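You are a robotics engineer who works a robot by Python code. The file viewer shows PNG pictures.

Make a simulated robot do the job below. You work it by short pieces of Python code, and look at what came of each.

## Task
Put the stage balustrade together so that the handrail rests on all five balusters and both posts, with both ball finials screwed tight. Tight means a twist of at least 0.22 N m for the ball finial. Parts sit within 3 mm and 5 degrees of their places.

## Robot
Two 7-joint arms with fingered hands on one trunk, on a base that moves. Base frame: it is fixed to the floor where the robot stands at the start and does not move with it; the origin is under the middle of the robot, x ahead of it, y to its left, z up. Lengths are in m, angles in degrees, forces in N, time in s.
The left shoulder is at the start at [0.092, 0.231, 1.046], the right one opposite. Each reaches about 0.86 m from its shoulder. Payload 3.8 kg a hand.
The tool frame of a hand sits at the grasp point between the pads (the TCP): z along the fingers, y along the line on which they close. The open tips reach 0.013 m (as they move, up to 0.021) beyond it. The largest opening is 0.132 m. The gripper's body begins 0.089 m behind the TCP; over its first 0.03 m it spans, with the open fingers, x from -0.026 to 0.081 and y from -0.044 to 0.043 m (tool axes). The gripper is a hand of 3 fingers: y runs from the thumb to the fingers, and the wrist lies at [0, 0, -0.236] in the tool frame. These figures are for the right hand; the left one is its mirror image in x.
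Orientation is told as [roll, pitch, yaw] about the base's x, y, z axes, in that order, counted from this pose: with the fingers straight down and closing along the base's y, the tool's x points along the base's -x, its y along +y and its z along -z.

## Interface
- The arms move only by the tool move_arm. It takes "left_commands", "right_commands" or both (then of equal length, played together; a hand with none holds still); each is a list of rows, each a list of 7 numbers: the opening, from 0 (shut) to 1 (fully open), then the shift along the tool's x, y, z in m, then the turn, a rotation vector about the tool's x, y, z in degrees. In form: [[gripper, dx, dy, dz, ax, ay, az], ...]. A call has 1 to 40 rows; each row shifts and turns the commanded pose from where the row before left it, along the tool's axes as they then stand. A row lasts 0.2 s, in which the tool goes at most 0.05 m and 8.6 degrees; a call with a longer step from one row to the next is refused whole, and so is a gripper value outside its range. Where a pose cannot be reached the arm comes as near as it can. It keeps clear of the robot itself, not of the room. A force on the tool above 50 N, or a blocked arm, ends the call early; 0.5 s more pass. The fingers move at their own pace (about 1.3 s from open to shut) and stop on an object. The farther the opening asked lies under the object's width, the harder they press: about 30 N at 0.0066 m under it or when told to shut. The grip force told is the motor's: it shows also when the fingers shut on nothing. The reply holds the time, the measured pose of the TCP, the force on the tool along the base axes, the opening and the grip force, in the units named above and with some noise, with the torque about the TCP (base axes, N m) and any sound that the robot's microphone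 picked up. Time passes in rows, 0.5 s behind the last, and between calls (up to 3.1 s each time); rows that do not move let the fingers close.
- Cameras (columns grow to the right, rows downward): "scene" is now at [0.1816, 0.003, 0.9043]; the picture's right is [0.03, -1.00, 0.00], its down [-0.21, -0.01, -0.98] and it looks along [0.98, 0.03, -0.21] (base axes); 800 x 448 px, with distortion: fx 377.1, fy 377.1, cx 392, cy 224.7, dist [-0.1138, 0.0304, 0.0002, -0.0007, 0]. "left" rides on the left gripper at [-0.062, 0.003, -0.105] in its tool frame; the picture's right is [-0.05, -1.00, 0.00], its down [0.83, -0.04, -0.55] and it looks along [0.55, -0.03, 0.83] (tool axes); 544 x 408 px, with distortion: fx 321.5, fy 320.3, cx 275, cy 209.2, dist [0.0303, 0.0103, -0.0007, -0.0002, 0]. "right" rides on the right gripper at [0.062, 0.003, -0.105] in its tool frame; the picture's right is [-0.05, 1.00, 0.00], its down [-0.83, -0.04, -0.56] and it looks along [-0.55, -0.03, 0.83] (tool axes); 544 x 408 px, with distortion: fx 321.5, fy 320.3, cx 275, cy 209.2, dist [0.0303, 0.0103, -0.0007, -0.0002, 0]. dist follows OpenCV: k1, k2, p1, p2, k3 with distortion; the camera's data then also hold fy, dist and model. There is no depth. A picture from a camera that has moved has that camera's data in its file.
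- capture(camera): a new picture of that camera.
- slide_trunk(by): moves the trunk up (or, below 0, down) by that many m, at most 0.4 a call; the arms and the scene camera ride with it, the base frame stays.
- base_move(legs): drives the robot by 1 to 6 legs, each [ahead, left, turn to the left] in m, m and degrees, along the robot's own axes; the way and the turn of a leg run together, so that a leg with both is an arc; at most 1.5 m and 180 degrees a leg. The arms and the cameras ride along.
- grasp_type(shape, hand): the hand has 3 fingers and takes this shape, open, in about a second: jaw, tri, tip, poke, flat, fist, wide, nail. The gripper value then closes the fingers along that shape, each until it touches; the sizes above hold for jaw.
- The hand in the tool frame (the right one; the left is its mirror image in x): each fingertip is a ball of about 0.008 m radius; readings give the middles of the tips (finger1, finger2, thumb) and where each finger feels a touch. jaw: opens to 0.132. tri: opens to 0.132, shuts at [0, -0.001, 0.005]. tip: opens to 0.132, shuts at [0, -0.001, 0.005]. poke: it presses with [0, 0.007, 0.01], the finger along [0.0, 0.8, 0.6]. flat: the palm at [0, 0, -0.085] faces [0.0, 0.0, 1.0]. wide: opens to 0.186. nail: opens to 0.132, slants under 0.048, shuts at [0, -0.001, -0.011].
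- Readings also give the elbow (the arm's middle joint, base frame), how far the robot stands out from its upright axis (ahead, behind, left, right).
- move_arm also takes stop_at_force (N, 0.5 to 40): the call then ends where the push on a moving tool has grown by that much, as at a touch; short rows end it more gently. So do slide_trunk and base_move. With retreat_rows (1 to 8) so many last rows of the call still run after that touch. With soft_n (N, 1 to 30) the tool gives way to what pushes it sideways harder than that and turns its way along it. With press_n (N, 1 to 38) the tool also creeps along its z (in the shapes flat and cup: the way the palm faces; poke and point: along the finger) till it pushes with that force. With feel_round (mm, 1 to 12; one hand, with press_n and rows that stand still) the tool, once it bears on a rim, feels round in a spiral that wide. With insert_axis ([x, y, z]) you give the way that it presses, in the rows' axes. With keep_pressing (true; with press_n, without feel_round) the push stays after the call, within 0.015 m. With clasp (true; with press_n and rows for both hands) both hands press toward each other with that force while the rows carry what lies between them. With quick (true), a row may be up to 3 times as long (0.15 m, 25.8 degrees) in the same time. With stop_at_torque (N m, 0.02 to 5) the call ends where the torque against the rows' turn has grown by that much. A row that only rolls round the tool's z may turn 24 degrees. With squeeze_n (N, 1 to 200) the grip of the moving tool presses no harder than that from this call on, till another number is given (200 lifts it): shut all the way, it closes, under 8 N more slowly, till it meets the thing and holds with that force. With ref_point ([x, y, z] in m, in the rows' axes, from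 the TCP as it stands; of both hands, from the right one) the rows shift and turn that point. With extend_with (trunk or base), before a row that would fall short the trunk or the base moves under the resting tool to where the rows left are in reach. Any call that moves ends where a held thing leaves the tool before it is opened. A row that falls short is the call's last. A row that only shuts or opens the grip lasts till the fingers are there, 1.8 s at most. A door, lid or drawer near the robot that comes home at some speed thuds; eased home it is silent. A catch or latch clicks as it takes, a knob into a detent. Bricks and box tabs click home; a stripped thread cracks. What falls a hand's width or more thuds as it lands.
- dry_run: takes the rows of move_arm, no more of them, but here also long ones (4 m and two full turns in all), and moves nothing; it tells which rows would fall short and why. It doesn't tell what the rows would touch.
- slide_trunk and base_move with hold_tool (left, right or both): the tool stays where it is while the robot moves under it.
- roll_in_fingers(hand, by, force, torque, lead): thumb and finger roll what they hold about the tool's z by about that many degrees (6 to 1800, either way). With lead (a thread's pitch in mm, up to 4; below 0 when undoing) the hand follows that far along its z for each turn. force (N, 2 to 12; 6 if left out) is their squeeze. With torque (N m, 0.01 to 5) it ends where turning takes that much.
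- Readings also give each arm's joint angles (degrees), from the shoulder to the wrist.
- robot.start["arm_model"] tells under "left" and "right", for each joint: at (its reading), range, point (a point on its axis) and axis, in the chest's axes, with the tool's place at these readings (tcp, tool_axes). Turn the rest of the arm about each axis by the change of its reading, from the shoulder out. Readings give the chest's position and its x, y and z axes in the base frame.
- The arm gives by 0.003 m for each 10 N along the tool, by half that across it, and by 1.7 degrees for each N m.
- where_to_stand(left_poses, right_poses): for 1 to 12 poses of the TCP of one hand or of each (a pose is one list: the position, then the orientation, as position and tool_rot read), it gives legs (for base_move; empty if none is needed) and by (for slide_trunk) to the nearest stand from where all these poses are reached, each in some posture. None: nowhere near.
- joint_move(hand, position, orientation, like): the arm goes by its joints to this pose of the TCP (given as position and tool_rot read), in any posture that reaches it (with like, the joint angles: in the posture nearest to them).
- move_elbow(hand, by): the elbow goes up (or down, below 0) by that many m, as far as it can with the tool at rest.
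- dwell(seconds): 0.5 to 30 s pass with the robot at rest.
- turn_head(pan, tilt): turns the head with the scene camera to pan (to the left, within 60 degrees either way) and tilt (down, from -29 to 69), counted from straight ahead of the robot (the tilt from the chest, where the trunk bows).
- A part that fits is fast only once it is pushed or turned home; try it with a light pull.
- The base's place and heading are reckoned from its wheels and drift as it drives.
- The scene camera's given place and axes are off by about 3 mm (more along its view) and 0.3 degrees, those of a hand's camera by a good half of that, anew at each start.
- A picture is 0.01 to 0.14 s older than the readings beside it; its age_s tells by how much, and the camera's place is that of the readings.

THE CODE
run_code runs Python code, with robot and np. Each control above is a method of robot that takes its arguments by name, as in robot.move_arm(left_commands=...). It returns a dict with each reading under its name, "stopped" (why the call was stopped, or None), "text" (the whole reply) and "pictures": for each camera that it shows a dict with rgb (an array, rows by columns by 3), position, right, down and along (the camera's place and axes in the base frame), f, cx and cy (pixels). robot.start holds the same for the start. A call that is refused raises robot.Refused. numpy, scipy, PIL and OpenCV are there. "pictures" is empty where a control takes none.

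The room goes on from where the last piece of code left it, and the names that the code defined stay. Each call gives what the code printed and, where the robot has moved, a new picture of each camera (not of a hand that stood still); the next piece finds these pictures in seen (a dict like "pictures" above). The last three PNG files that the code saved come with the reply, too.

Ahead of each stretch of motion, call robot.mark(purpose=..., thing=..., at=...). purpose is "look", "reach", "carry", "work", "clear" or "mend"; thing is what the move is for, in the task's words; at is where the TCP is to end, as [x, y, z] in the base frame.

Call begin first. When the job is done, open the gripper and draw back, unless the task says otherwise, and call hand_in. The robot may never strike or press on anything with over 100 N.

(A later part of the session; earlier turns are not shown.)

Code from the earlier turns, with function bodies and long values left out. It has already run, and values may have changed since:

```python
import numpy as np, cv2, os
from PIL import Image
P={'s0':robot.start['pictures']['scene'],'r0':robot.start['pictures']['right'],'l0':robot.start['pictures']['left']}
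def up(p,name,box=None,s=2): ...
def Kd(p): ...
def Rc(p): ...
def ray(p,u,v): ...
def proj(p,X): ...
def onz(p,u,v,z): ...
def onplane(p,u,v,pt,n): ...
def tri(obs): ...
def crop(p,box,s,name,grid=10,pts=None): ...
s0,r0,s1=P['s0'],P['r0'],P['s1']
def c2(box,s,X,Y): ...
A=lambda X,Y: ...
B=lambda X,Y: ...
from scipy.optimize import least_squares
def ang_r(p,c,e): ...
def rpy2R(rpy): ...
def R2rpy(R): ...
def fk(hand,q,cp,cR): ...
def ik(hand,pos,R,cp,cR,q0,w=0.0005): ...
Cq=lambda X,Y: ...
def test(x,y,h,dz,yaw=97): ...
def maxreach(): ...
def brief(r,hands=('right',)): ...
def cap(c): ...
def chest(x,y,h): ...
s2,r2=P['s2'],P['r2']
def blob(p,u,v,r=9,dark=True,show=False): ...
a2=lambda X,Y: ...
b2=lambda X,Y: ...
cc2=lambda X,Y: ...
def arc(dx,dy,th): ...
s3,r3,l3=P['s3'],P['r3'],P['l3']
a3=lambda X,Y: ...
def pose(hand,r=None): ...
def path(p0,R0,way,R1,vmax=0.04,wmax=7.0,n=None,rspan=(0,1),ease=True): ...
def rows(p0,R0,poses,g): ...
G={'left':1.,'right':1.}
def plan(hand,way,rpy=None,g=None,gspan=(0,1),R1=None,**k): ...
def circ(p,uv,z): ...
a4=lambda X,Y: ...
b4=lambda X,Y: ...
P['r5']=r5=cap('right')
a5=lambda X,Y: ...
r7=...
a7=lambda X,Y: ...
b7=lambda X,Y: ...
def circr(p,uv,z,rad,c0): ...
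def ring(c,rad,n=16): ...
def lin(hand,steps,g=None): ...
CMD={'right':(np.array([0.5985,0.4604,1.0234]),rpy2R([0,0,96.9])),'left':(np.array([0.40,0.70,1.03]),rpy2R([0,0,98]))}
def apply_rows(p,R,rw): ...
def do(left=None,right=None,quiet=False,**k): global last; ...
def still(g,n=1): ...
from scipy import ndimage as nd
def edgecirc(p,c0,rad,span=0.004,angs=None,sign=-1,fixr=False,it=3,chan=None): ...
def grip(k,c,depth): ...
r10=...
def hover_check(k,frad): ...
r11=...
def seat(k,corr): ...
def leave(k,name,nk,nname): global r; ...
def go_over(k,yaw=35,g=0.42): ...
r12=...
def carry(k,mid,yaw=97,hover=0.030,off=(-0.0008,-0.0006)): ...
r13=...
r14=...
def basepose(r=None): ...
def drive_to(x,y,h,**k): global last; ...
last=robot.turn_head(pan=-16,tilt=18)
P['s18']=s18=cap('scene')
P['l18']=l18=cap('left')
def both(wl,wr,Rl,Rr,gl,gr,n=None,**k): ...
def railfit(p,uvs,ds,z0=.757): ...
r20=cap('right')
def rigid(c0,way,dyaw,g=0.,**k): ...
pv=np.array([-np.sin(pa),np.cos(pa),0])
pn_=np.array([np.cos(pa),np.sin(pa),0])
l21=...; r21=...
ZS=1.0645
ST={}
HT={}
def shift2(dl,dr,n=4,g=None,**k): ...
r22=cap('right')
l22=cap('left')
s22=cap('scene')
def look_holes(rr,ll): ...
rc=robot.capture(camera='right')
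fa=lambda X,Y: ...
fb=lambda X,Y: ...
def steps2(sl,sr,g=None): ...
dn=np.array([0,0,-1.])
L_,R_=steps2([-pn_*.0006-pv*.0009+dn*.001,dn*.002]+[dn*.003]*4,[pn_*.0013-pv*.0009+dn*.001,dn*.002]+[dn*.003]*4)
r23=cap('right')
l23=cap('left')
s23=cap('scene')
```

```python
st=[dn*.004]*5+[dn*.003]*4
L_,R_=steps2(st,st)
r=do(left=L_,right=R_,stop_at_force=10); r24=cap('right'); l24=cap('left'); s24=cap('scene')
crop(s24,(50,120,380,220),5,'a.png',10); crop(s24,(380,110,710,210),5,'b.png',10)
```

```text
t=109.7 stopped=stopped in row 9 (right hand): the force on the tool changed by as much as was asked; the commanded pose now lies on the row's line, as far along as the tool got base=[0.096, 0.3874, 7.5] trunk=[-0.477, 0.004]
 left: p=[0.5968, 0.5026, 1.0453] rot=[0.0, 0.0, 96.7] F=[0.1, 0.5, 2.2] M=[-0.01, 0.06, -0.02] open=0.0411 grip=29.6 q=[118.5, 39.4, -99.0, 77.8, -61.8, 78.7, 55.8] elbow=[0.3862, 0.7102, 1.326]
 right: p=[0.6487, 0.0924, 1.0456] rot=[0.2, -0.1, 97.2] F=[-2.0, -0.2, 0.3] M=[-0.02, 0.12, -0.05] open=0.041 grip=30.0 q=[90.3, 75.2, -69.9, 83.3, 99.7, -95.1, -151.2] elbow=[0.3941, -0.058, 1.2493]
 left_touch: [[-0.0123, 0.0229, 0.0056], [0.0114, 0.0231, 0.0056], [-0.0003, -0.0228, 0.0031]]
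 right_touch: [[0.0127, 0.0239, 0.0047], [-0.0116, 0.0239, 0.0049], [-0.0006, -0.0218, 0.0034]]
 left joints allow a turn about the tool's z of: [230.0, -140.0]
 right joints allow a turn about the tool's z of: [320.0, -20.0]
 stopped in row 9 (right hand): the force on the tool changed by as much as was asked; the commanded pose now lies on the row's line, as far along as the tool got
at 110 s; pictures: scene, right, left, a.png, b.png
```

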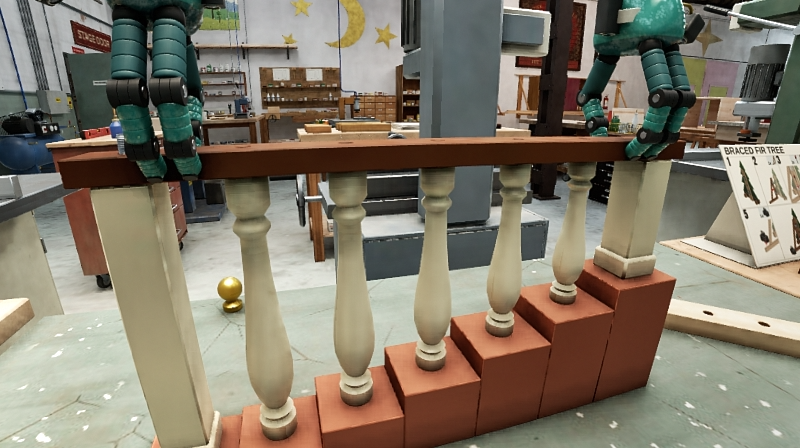

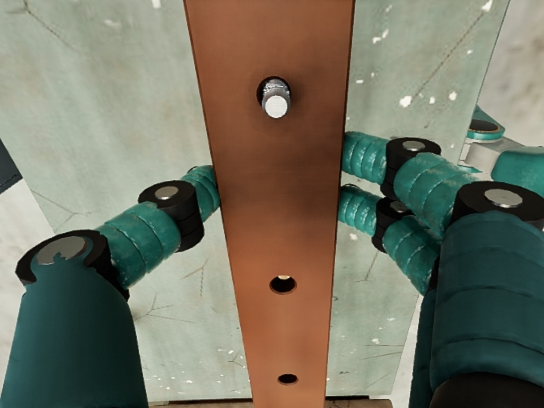

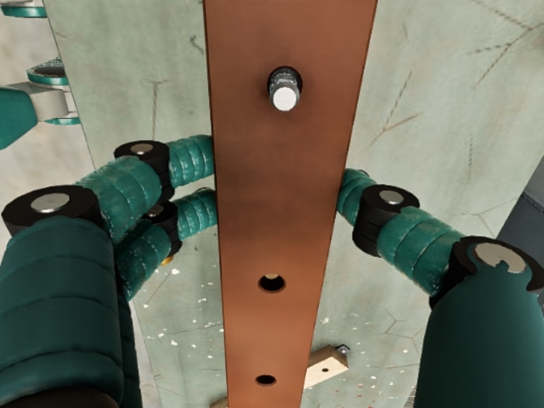

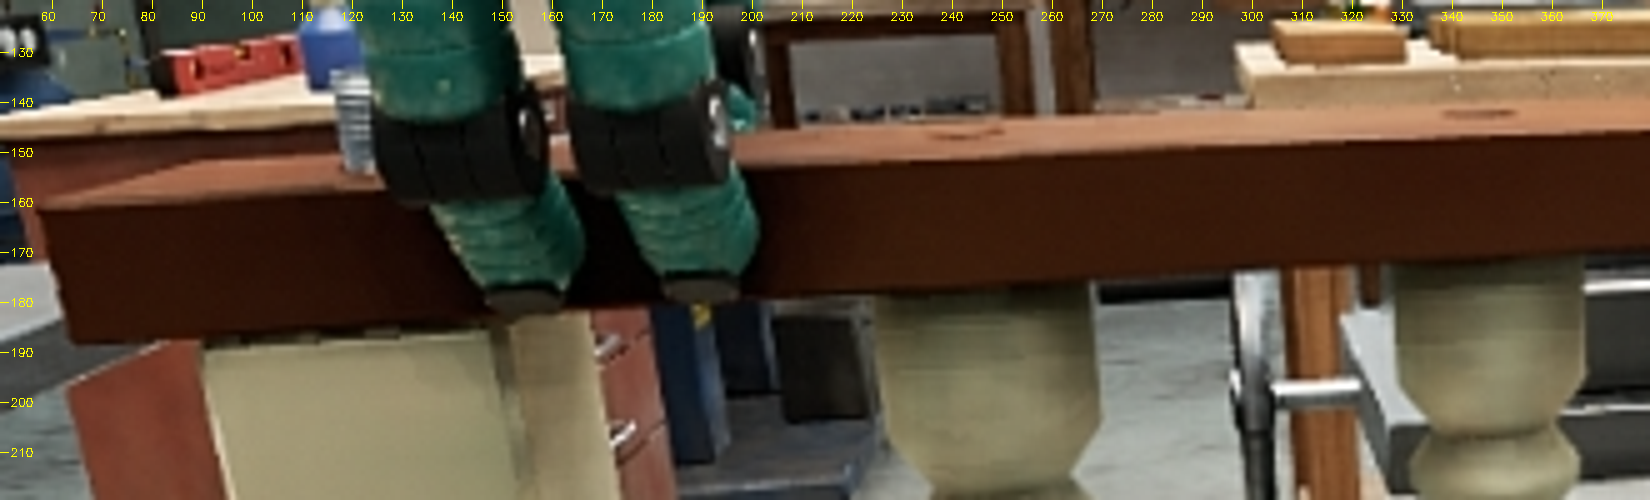

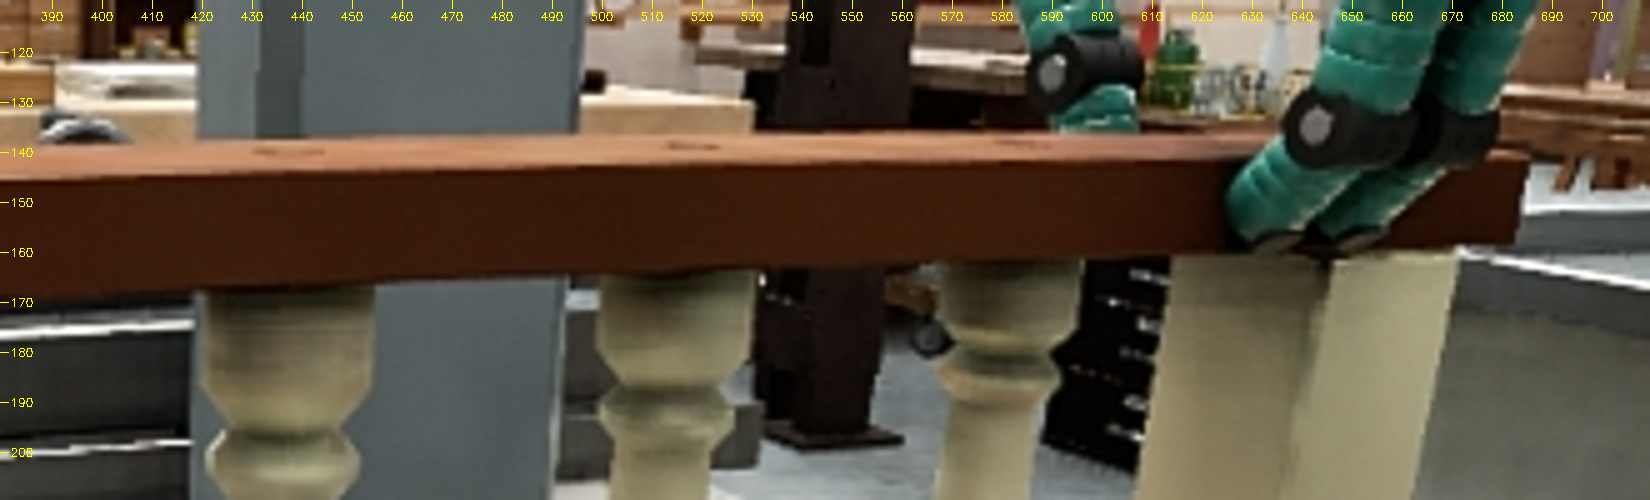

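```python
def ballfit(p,c0,rad=.02,span=.004,angs=None,fixr=False):
    """silhouette of a ball: returns direction-centred point at the guessed range and the range from its size"""
    im=p['rgb'].astype(float); ch=(im[...,0]-im[...,2])/(im.sum(2)+60)
    o=np.array(p['position'],float); c=np.array(c0,float); angs=np.radians(np.arange(0,360,6) if angs is None else angs); r_=rad
    for j in range(3):
        w=(c-o)/np.linalg.norm(c-o); e1=np.array(p['right'])-w*(w@p['right']); e1/=np.linalg.norm(e1); e2=np.cross(w,e1)
        rr=r_+np.linspace(-span,span,61); E_=[];W=[]
        for a in angs:
            uv=proj(p,c+np.outer(rr,np.cos(a)*e1+np.sin(a)*e2)); v=nd.map_coordinates(ch,[uv[:,1],uv[:,0]],order=1,mode='nearest')
            g=-nd.gaussian_filter1d(v,2.,order=1); i=g.argmax(); E_.append([rr[i]*np.cos(a),rr[i]*np.sin(a)]); W.append(g[i])
        E_=np.array(E_); W=np.sqrt(np.clip(np.array(W)/np.percentile(W,75),0,1))
        s=least_squares(lambda x:W*(np.linalg.norm(E_-x[:2],axis=1)-(rad if fixr else x[2])),[0,0,r_],loss='cauchy',f_scale=.0003,x_scale=.001)
        c=c+s.x[0]*e1+s.x[1]*e2; r_=rad if fixr else s.x[2]; span=max(span*.55,.002)
    D=np.linalg.norm(c-o); return c,D*np.sin(np.arctan(r_/D)),np.median(np.abs(s.fun))
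obs=[]
for nm,p_ in (('r17',P['r17']),('r14',r14),('r13',r13),('l3',l3),('s0',s0),('s1',s1),('l18',l18)):
    c,rad,e=ballfit(p_,[0.467,0.210,0.779],span=.008); obs.append((p_,*proj(p_,c)[0])); print(nm,c,rad,e)
print(tri(obs[:4])); print(tri(obs))
obs=[]
for nm,p_ in (('s2',s2),('s3',s3),('s18',s18),('r11',r11),('r7',r7)):
    c,rad,e=ballfit(p_,[0.91,0.583,0.779],span=.008); obs.append((p_,*proj(p_,c)[0])); print(nm,c,rad,e)
print(tri(obs))
F1=np.array([0.467,0.2105,0]); n=F1-s1['position']*[1,1,0]
for nm,q in (('top',(1466,348)),('neck',(1464,528)),('base left top',(1395,553)),('base right top',(1532,553)),('base left bottom',(1396,587))): print(nm,onplane(s1,*B(*q),F1,n))
```

```text
r17 [0.4689 0.2099 0.7786] 0.020080946971541478 0.0001511769693092422
r14 [0.4668 0.2095 0.7789] 0.01946191868592739 0.00027448519189296044
r13 [0.4695 0.2108 0.778 ] 0.020188862090543713 0.0001616159404954993
l3 [0.467  0.2126 0.7781] 0.01978548143565543 0.0003543208706398479
s0 [0.4664 0.211  0.7792] 0.020123766192632144 0.00013811645233300897
s1 [0.467  0.2102 0.7793] 0.02003770502038124 0.00021111695217681425
l18 [0.4681 0.2104 0.7787] 0.01923765600664379 0.0002978535351593095
(array([0.4668, 0.2111, 0.7744]), [array([0.9, 0.4]), array([-1.6, -0.1]), array([ 1. , -0.2]), array([ 0.2, -0.2])])
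(array([0.4679, 0.2109, 0.7784]), [array([0.6, 0.9]), array([-1.3,  0.9]), array([1.5, 0.2]), array([ 1.1, -0.3]), array([1.3, 0.2]), array([-0.2,  0.5]), array([-0. , -0.3])])
s2 [0.9115 0.581  0.779 ] 0.022913032107946468 0.0004274200224796712
s3 [0.9096 0.5829 0.7781] 0.019969104985268226 0.00035136794246283813
s18 [0.9099 0.5815 0.7777] 0.019931339562398013 0.00020674734817200123
r11 [0.908  0.5805 0.7757] 0.01985773479367085 0.00017884501732434033
r7 [0.9086 0.5808 0.7768] 0.02000922611594335 0.00022013005762762654
(array([0.9058, 0.5791, 0.7802]), [array([-0.7,  0.3]), array([0.8, 0.1]), array([ 0.6, -0.3]), array([-0.5,  0.9]), array([ 0.1, -0.1])])
top [0.467  0.2105 0.8015]
neck [0.4671 0.2103 0.7561]
base left top [0.4592 0.225  0.7491]
base right top [0.475  0.1957 0.75  ]
base left bottom [0.4594 0.2247 0.7401]
at 110 s; pictures: none, as the robot has not moved
```

```python
robot.mark(purpose="clear",thing="handrail",at=[0.64,0.10,1.085])
r=do(left=still(.50),right=still(.50),quiet=True)
robot.mark(purpose="reach",thing="near ball finial",at=[0.468,0.21,0.784])
pr=CMD['right'][0]; pl=CMD['left'][0]
psr=path(*CMD['right'],[pr+[0,0,.028],[0.615,0.112,1.092],[0.55,0.155,1.075],[0.485,0.20,0.97],[0.468,0.210,0.835]],rpy2R([0,0,90]),rspan=(.15,1))
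psl=path(*CMD['left'],[pl+[0,0,.035],[0.56,0.56,1.125],[0.47,0.70,1.15]],rpy2R([0,0,110]),rspan=(.25,1),n=len(psr))
L_=rows(*CMD['left'],psl,.5); R_=rows(*CMD['right'],psr,.5)
t=robot.dry_run(left_commands=L_,right_commands=R_)['text']; print(len(L_),t)
if t.startswith('every'):
    r=do(left=L_,right=R_); r25=cap('right'); s25=cap('scene'); l25=cap('left')
    c,rad,e=ballfit(r25,[0.468,0.210,0.779],span=.006); print(c,rad,e); crop(r25,(180,40,380,240),4,'a.png',10)
```

```text
13 every row is in reach
left fingertips at the last pose, as now bent (base frame): [[0.426, 0.698, 1.144], [0.435, 0.675, 1.144], [0.508, 0.715, 1.145]]
right fingertips at the last pose, as now bent (base frame): [[0.428, 0.198, 0.829], [0.428, 0.222, 0.829], [0.511, 0.21, 0.83]]
t=114.1 stopped=None base=[0.096, 0.3874, 7.5] trunk=[-0.477, 0.004]
 left: p=[0.4686, 0.6998, 1.1491] rot=[-0.2, 0.2, 110.1] F=[0.2, -0.2, 0.0] M=[0.01, -0.01, 0.03] open=0.0648 grip=0.1 q=[129.5, 80.9, -99.3, 106.3, -59.8, 91.2, 60.6] elbow=[0.224, 0.8755, 1.3651]
 right: p=[0.4687, 0.2103, 0.8344] rot=[0.2, 0.3, 90.3] F=[0.7, -0.4, 0.6] M=[-0.01, -0.01, 0.01] open=0.065 grip=0.0 q=[71.5, 69.8, -80.3, 125.8, 74.8, -73.6, -99.3] elbow=[0.3971, -0.0647, 1.1642]
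 left joints allow a turn about the tool's z of: [240.0, -120.0]
 right joints allow a turn about the tool's z of: [290.0, -70.0]
[0.4706 0.2094 0.7788] 0.020223576857971378 9.207339339880287e-05
at 114 s; pictures: scene, right, left, a.png
```

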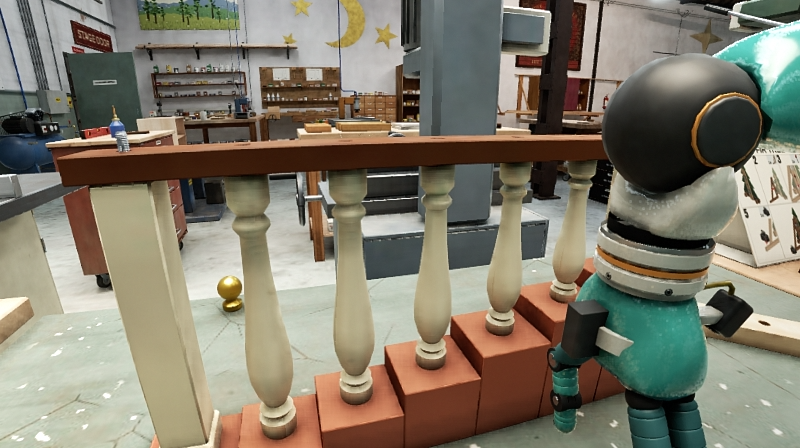

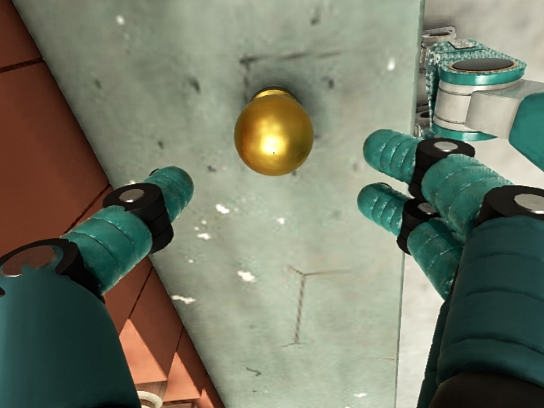

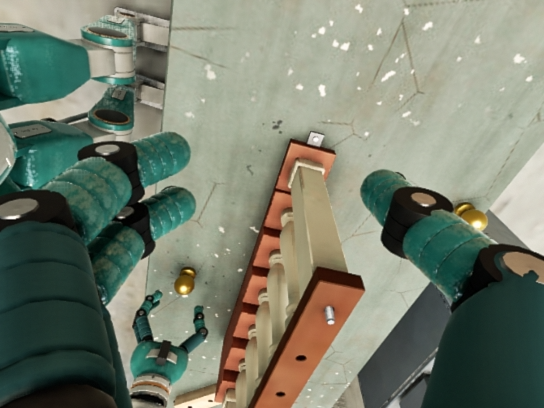

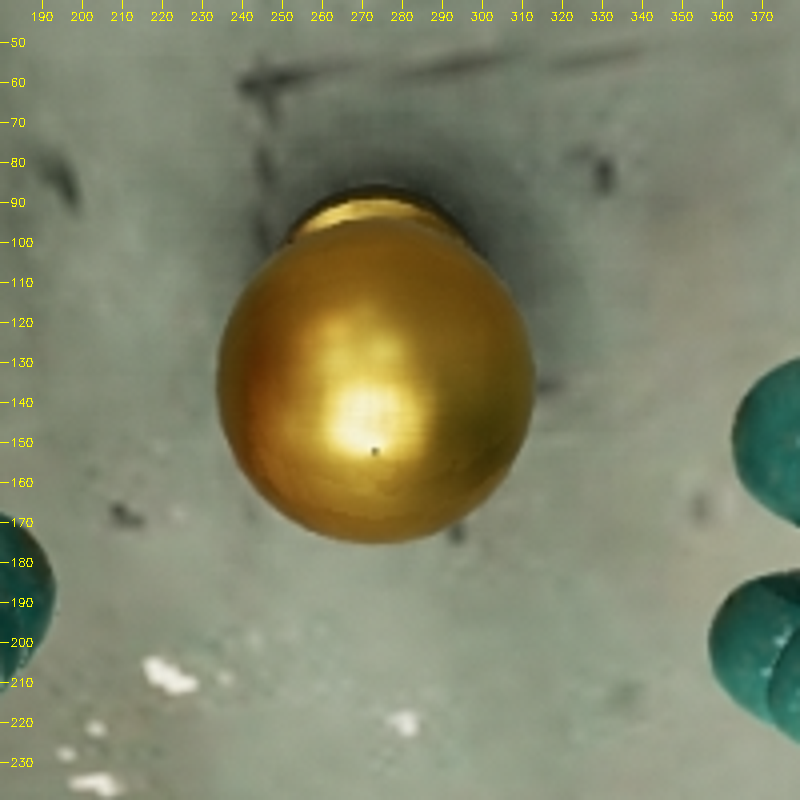

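```python
MR={'right':Rc(r0)@rpy2R([0,0,0]),'left':Rc(P['l0'])@rpy2R([0,0,0])}
MP={'right':np.array([0.062,0.003,-0.105]),'left':np.array([-0.062,0.003,-0.105])}
def toolcam(p,h):
    """the picture with its camera placed in the tool frame"""
    q=dict(p); q['position']=MP[h].copy(); q['right'],q['down'],q['along']=MR[h]; return q
def tipfit(p,h,tips):
    return proj(toolcam(p,h),tips)
for nm,p_,zz,dia,truth in (('D',r5,-.006,.0312,(0.0003,.001)),('A',r10,-.0045,.0297,(.0018,.0015)),('E',r12,-.0045,.0283,(.0009,0)),('B',r13,-.003,.0268,(.0035,.0005)),('C',r14,-.002,.0254,(-.0022,.0042))):
    c,rad,e=edgecirc(toolcam(p_,'right'),[truth[0]+.001,truth[1],zz],dia/2,.004,sign=0); print(nm,c,rad*2,truth)
tc=toolcam(r25,'right'); c,rad,e=ballfit(tc,[0,0,.055],span=.006); print('ball in tool',c,rad)
cb=MP['right']+(c-MP['right'])*.02/rad; print('by size',cb)
crop(r20,(150,100,420,260),5,'a.png',10,pts=np.r_[[q for t_ in [[0.0118,0.0294,0.0048],[-0.0123,0.0286,0.0048],[-0.0002,-0.0272,0.0045]] for q in proj(toolcam(r20,'right'),ring(t_,.008,12))]])
crop(r25,(130,110,440,250),5,'b.png',10,pts=np.r_[[q for t_ in last['right_fingertips'] for q in proj(tc,ring(t_,.008,12))]]); print(last['right_fingertips'])
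```

```text
D [ 0.0021  0.0009 -0.006 ] 0.030539385497696588 (0.0003, 0.001)
A [ 0.0036  0.0023 -0.0045] 0.0291867899468266 (0.0018, 0.0015)
E [ 0.0032  0.0011 -0.0045] 0.027696916780254623 (0.0009, 0)
B [ 0.0061  0.0018 -0.003 ] 0.02656537500718873 (0.0035, 0.0005)
C [-0.0008  0.0045 -0.002 ] 0.024697276980411496 (-0.0022, 0.0042)
ball in tool [ 0.001  -0.0009  0.0554] 0.02019819114636684
by size [ 0.0016 -0.0009  0.0538]
[[0.0117, 0.0414, 0.0047], [-0.0118, 0.0415, 0.0046], [0.0004, -0.0421, 0.0037]]
at 114 s; pictures: a.png, b.png
```

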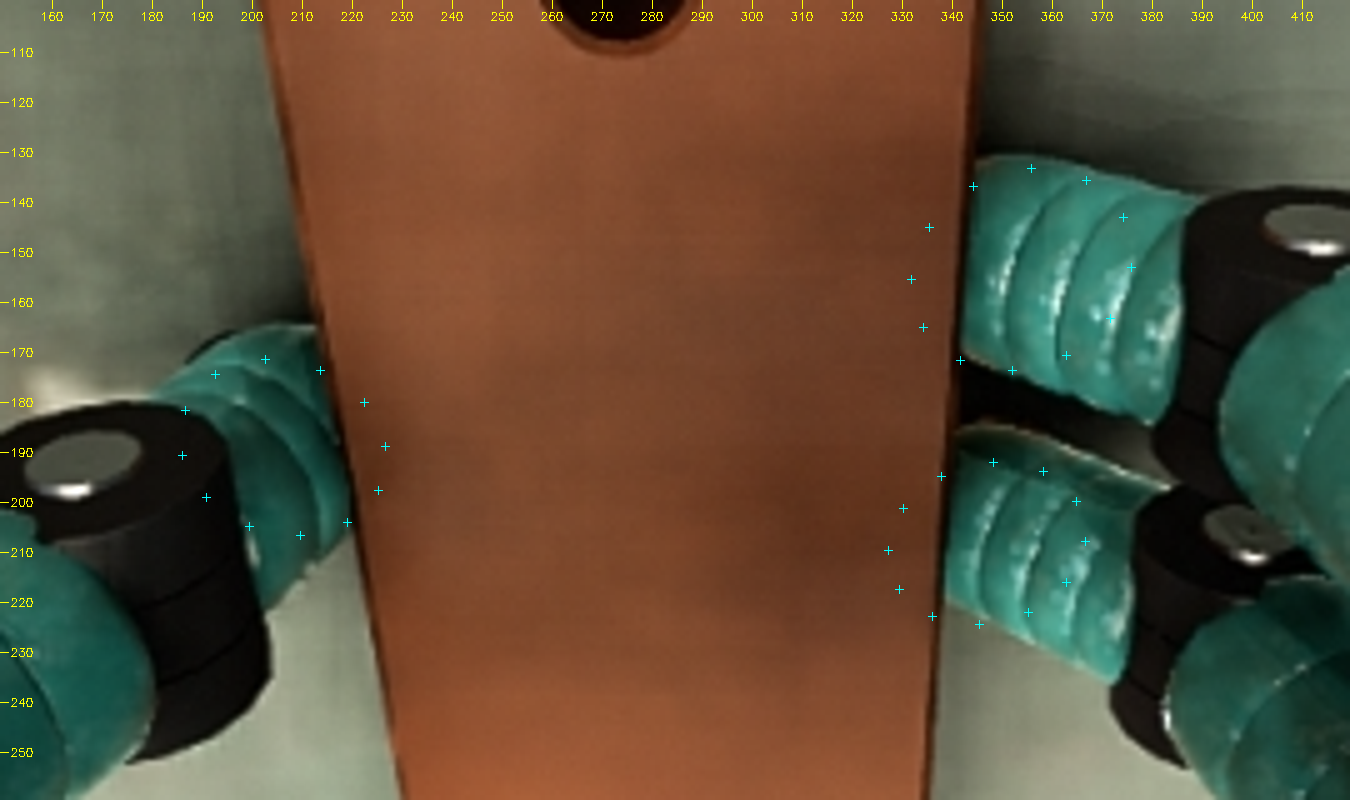

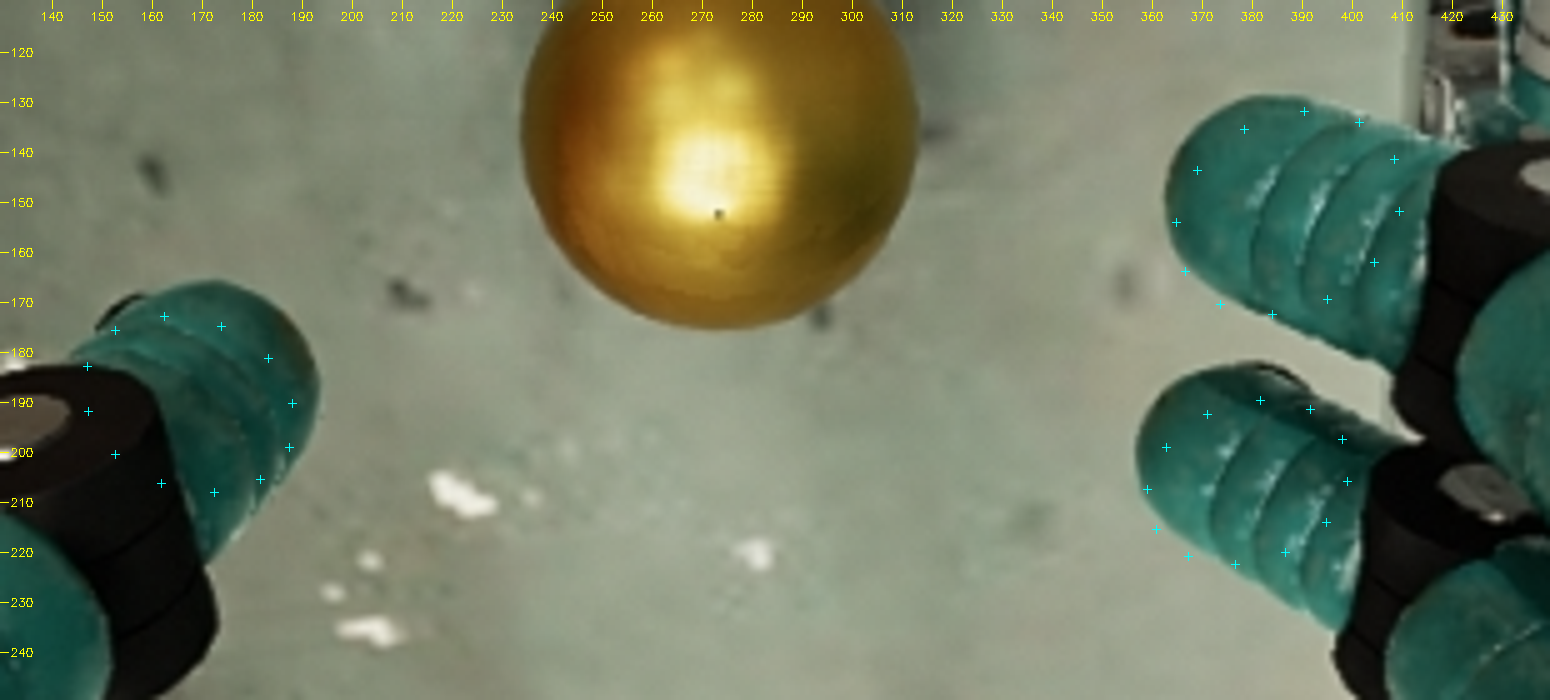

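```python
CAL={'right':np.array([.002,.0007,0]),'left':np.zeros(3)}
# stud positions in the commanded frame, from the pictures with the rail seated
STC={}
for h,p_,pc,g0 in (('right',r24,pr,(277,105)),('left',l24,pl,(284,98))):
    tcm=toolcam(p_,h); zt=pc[2]-ZS; c,rad,e=edgecirc(tcm,onz(tcm,*g0,zt),.003,.0008)
    STC[h]=(pc,c); print(h,pc,c,rad,e,pc+rpy2R([0,0,96.95])@(c-CAL[h]))
p,R=CMD['right']; t=p+R@np.array([-.0007,-.0024,.0505])
r=do(right=rows(p,R,path(p,R,[t],R,vmax=.02),.5)+still(0.,3)); print(r['right_fingertips'])
r26=cap('right'); tc=toolcam(r26,'right'); c,rad,e=ballfit(tc,[0.002,0.001,.0045],span=.004); print('ball in tool',c,rad,e)
crop(r26,(180,90,380,270),5,'a.png',10)
```

```text
right [0.6468 0.092  1.0457] [ 0.0374  0.002  -0.0188] 0.0029100091213318177 4.527174498521395e-05 [0.6498 0.0567 1.0645]
left [0.5979 0.5032 1.0454] [-0.0396 -0.0006 -0.0191] 0.0029995566722674817 7.019522426462063e-06 [0.5938 0.5425 1.0645]
t=116.9 stopped=None base=[0.0961, 0.3874, 7.5] trunk=[-0.477, 0.004]
 right: p=[0.4729, 0.2099, 0.7843] rot=[0.1, 0.3, 90.3] F=[-0.7, -0.2, -0.9] M=[0.0, -0.01, 0.01] open=0.0326 grip=20.7 q=[67.4, 65.6, -84.0, 120.2, 68.9, -69.4, -99.9] elbow=[0.3995, -0.0536, 1.1376]
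 left_mean force: [-0.09, 0.06, -0.06]
 right_mean force: [-0.21, 0.12, 0.21]
 right_touch: [[0.0095, 0.0203, 0.0067], [-0.0081, 0.021, 0.0057], [-0.0008, -0.0183, 0.0054]]
 right joints allow a turn about the tool's z of: [300.0, -80.0]
[[0.0121, 0.024, 0.0051], [-0.0127, 0.0245, 0.0047], [-0.0004, -0.0242, 0.0042]]
ball in tool [0.0016 0.002  0.0043] 0.019919910137972036 0.00013028307170644647
at 117 s; pictures: scene, right, a.png
```

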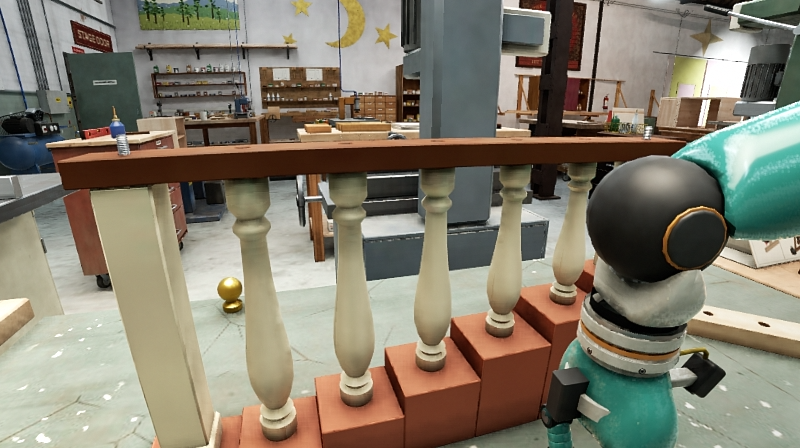

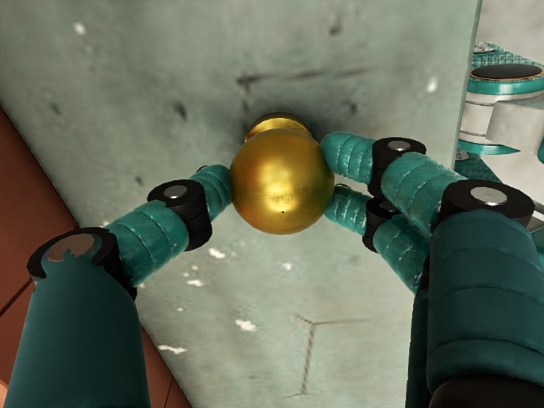

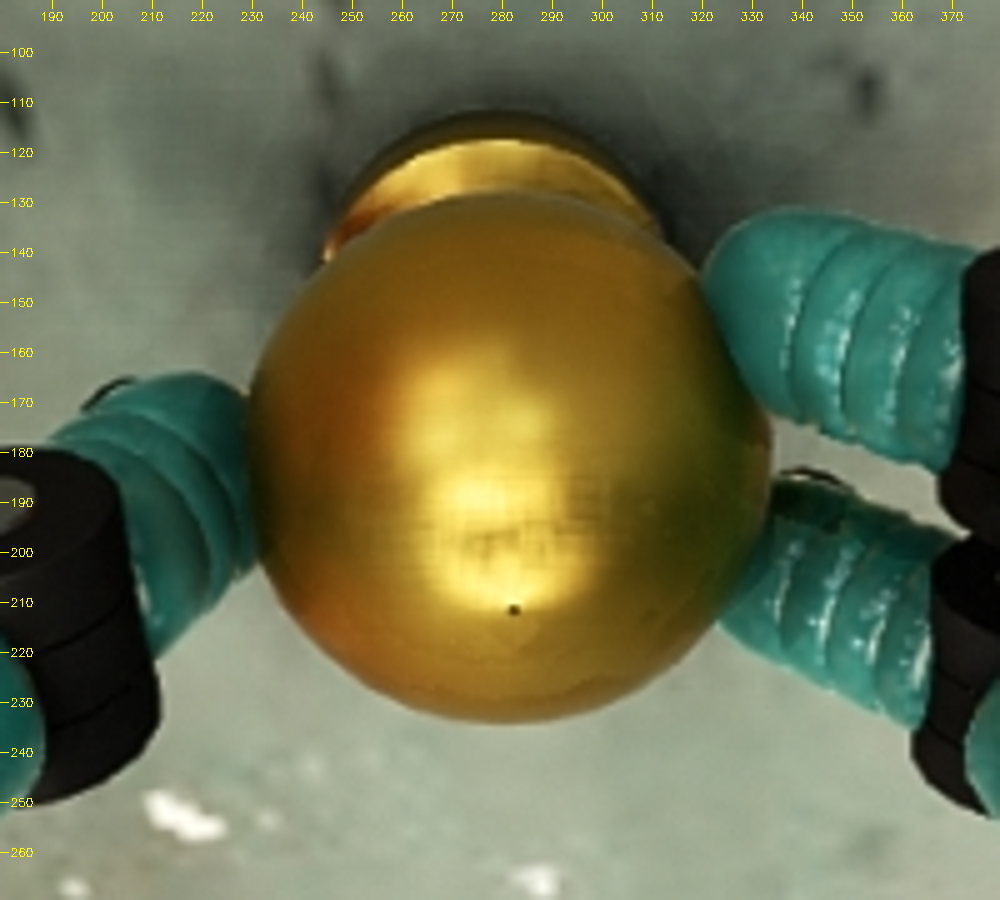

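```python
robot.mark(purpose="carry",thing="near ball finial",at=[0.651,0.0565,1.109])
R1=rpy2R([0,0,96.95]); pc,cs=STC['right']; end=pc+R1@np.r_[cs[:2]-c[:2],0]; end[2]=1.115; print(end)
p,R=CMD['right']; ps=path(p,R,[p+[0,0,.05],[0.488,0.19,0.98],[0.55,0.135,1.105],[0.625,0.072,1.13],end],R1,rspan=(.1,.9))
rw=rows(p,R,ps,0.); t=robot.dry_run(right_commands=rw)['text']; print(len(rw),t)
if t.startswith('every'):
    r=do(right=rw); r27=cap('right'); s27=cap('scene'); tc=toolcam(r27,'right'); print(ballfit(tc,c,span=.004))
    crop(r27,(180,60,380,270),4,'a.png',10); crop(s27,(605,50,705,165),8,'b.png',10)
```

```text
[0.6512 0.0565 1.115 ]
15 every row is in reach
right fingertips at the last pose, as now bent (base frame): [[0.63, 0.042, 1.11], [0.626, 0.066, 1.11], [0.676, 0.06, 1.111]]
t=120.4 stopped=None base=[0.096, 0.3874, 7.5] trunk=[-0.477, 0.004]
 right: p=[0.6511, 0.0571, 1.1141] rot=[-0.1, 0.1, 96.9] F=[-0.5, 0.7, -0.5] M=[-0.04, 0.01, 0.04] open=0.0322 grip=30.2 q=[95.3, 76.7, -67.0, 75.7, 99.9, -104.0, -157.5] elbow=[0.3862, -0.0597, 1.2751]
 right_touch: [[0.0095, 0.0191, 0.006], [-0.009, 0.0205, 0.0059], [-0.0014, -0.018, 0.0035]]
 right joints allow a turn about the tool's z of: [330.0, -10.0]
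(array([0.0019, 0.0019, 0.0045]), np.float64(0.01993367963457268), np.float64(0.0002098475511143771))
at 120 s; pictures: scene, right, a.png, b.png
```

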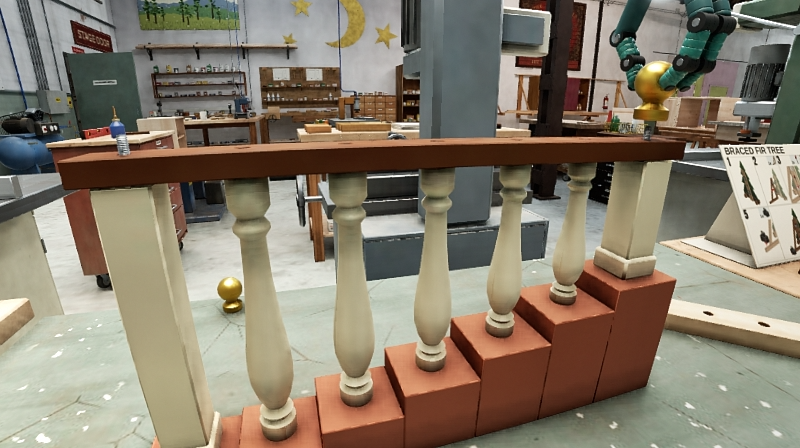

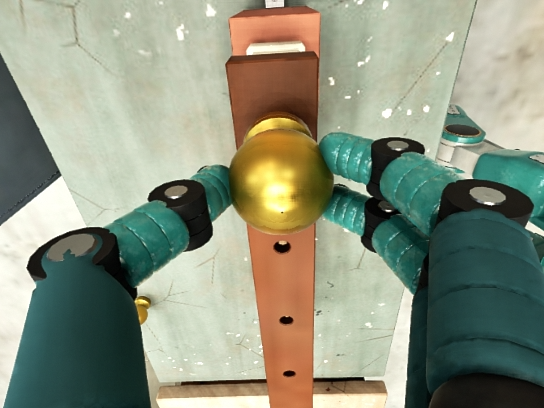

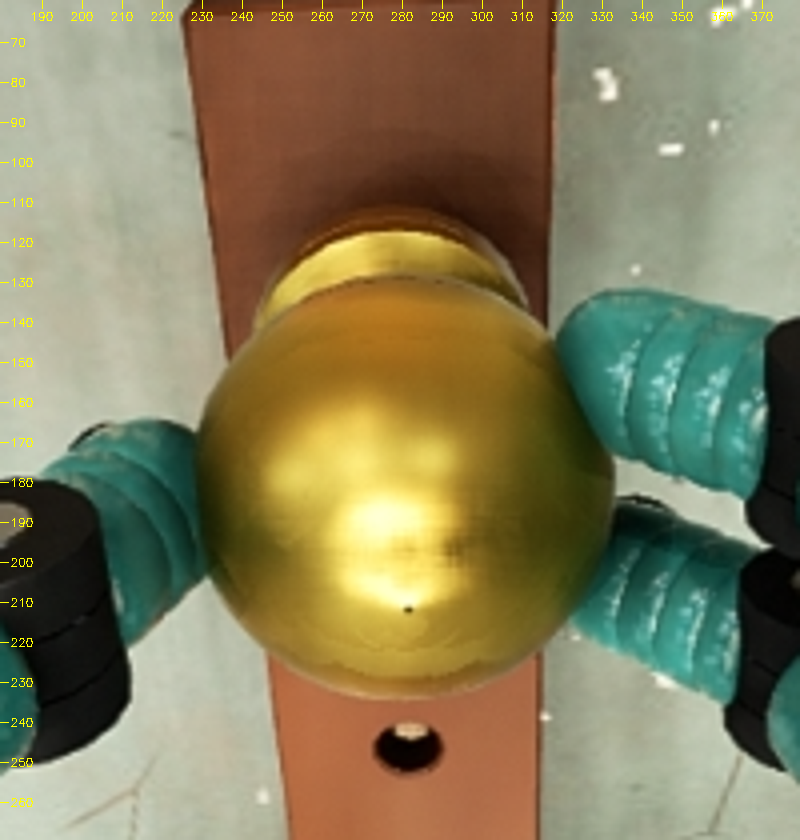

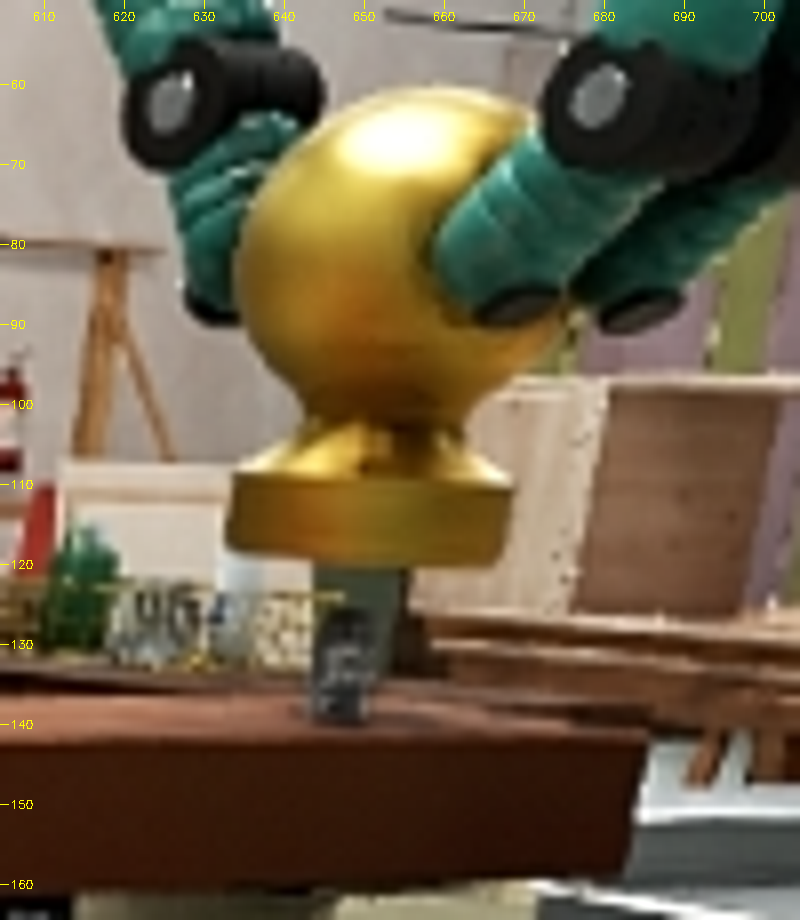

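```python
f27=lambda X,Y:c2((180,60),4,X,Y)
def stud_from_holes(tcm,uvs,z0):
    pts=[blob(tcm,*q,r=n)[0] for q,n in uvs]; return pts
tc=toolcam(r27,'right'); zr=0.0665
hs=[edgecirc(tc,onz(tc,*q,zr),.0058,.0015,sign=1) for q in [(281.5,246),(286,320),(289,373)]]
for h in hs: print(h)
d=(hs[0][0]-hs[2][0]); print('pitch',np.linalg.norm(d)/2); d/=np.linalg.norm(d); print('stud by holes',hs[0][0]+d*.085)
e1,e2=onz(tc,*f27(186,20),zr),onz(tc,*f27(555,5),zr); e3,e4=onz(tc,*f27(226,350),zr),onz(tc,*f27(548,330),zr); print('rail centre',(e1+e2)/2,(e3+e4)/2,np.linalg.norm(e3-e4))
for nm,p_ in (('table',r26),('now',r27)):
    print(nm,edgecirc(toolcam(p_,'right'),[.002,.002,.0345],.0165,.003,angs=np.arange(-50,51,4),fixr=True,sign=-1))
print('same in the seated picture',[edgecirc(toolcam(r24,'right'),onz(toolcam(r24,'right'),*q,-.002),.0058,.0015,sign=1) for q in [(283,284),(288,379)]])
g27=lambda X,Y:c2((605,50),8,X,Y); S=np.array([.650,.0555,0]); n=S-s27['position']*[1,1,0]; n/=np.linalg.norm(n); lat=np.array([n[1],-n[0],0])
a=(onplane(s27,*g27(225,540),S,n)+onplane(s27,*g27(507,548),S,n))/2; b=onplane(s27,*c2((400,115),5,1243,60),S,n); b2_=onplane(s27,*g27(340,700),S,n)
print(lat,(a-b)@lat,(a-b2_)@lat,a,b2_)
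```

```text
(array([-0.0831,  0.0002,  0.0665]), np.float64(0.005726016779090324), np.float64(0.00011614030267507971))
(array([-0.1627,  0.0005,  0.0665]), np.float64(0.005434082840697872), np.float64(0.00016920443491956374))
(array([-0.2426,  0.0007,  0.0665]), np.float64(0.005588333539459868), np.float64(0.0002258527391110495))
pitch 0.07973419380080138
stud by holes [ 0.0019 -0.      0.0665]
rail centre [0.0342 0.0001 0.0665] [-0.0082  0.      0.0665] 0.04548759001584542
table (array([0.0009, 0.0017, 0.0345]), 0.0165, np.float64(4.7486092143634234e-05))
now (array([0.0011, 0.0014, 0.0345]), 0.0165, np.float64(7.89914628075846e-05))
same in the seated picture [(array([-0.0474,  0.0008, -0.002 ]), np.float64(0.005606089201170961), np.float64(0.00021156216623917574)), (array([-0.1261,  0.0006, -0.002 ]), np.float64(0.00525127680787876), np.float64(0.00013869523916858916))]
[-0.6871 -0.7266  0.    ] 0.00034679769856861277 -0.00029686827788592135 [0.6496 0.0551 1.0733] [0.6494 0.0548 1.0526]
at 120 s; pictures: none, as the robot has not moved
```

```python
rw=[[0.,.0004,-.0008,.002,0,0,0]]+[[0.,0,0,.002,0,0,0]]*11
r=do(right=rw,stop_at_force=4); r28=cap('right'); s28=cap('scene'); print(CMD['right'][0])
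crop(s28,(605,50,705,165),8,'b.png',10)
```

```text
t=122.9 stopped=stopped in row 10 (right hand): the force on the tool changed by as much as was asked; the commanded pose now lies on the row's line, as far along as the tool got base=[0.0961, 0.3874, 7.5] trunk=[-0.477, 0.004]
 right: p=[0.6532, 0.0559, 1.0984] rot=[0.0, 0.1, 96.7] F=[0.3, -0.8, 0.6] M=[-0.02, 0.15, 0.01] open=0.0324 grip=29.8 q=[93.5, 76.7, -66.9, 76.6, 99.5, -102.4, -157.2] elbow=[0.3868, -0.0621, 1.2696]
 right_touch: [[0.0087, 0.0185, 0.0047], [-0.0093, 0.0203, 0.0056], [-0.0007, -0.018, 0.004]]
 right joints allow a turn about the tool's z of: [330.0, -10.0]
 stopped in row 10 (right hand): the force on the tool changed by as much as was asked; the commanded pose now lies on the row's line, as far along as the tool got
[0.652  0.0562 1.0984]
at 123 s; pictures: scene, right, b.png
```

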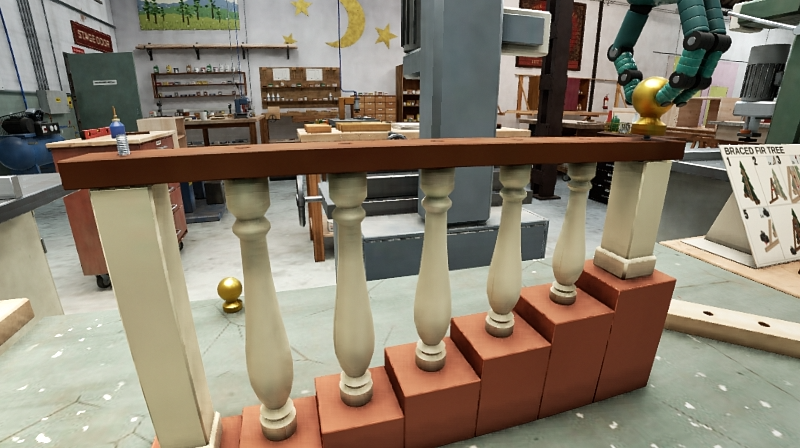

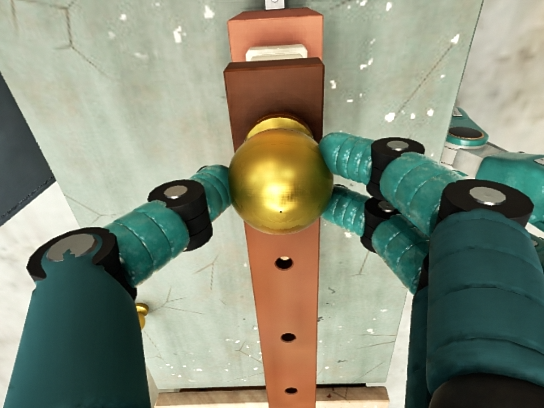

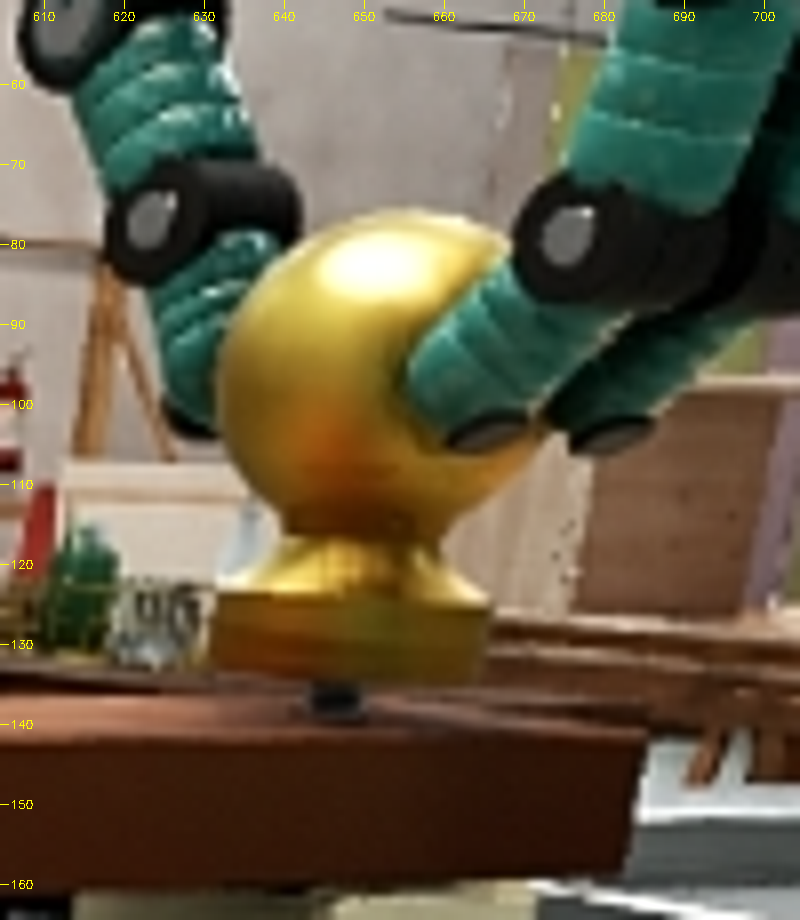

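```python
robot.mark(purpose="work",thing="near ball finial",at=[0.652,0.056,1.092])
rw=[[0.,0,0,0,0,0,12]]+[[0.,0,0,0,0,0,24]]*12+[[0.,0,0,0,0,0,12]]
print(robot.dry_run(right_commands=rw)['text'])
try:
    r=do(right=rw,press_n=4,stop_at_torque=0.2,ref_point=[-0.0003,0.001,0.02])
    print(r['text'][:300]); s29=cap('scene'); crop(s29,(605,50,705,165),8,'b.png',10)
except robot.Refused as e: print('refused',e)
```

```text
every row is in reach
right fingertips at the last pose, as now bent (base frame): [[0.649, 0.03, 1.094], [0.629, 0.044, 1.094], [0.667, 0.076, 1.096]]
t=126.9 stopped=None base=[0.0961, 0.3874, 7.5] trunk=[-0.477, 0.004]
 right: p=[0.6522, 0.0567, 1.0983] rot=[-0.1, 0.1, 145.0] F=[-0.2, -1.6, 2.4] M=[-0.03, 0.09, 0.08] open=0.0324 grip=30.2 q=[92.1, 76.6, -64.8, 76.9, 98.8, -102.9, 155.0] elbow=[0.3858, -0.0591, 1.2634]
 right_touch: [[0.0089, 0.0193, 0.0049], [-0.009, 0.0199, 0.0059], [0.0004, -0.0187, 0.0038]]
 right joints allow a turn about the tool's z of: [10.0, -320.0]
time: 126.9
left_position: [0.4687, 0.6995, 1.149]
left_tool_rot: [-0.2, 0.1, 110.1]
left_wrist_force: [-0.2, 0.6, 0.0]
left_moment: [0.04, -0.01, -0.02]
left_opening: 0.0648
left_grip_force: 0.0
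left_shape: jaw
left_fingertips: [[-0.0114, 0.0408, 0.0051], [0.0124, 0.0412, 0.005], [-0.0006, -0.0413,
at 127 s; pictures: scene, right, b.png
```

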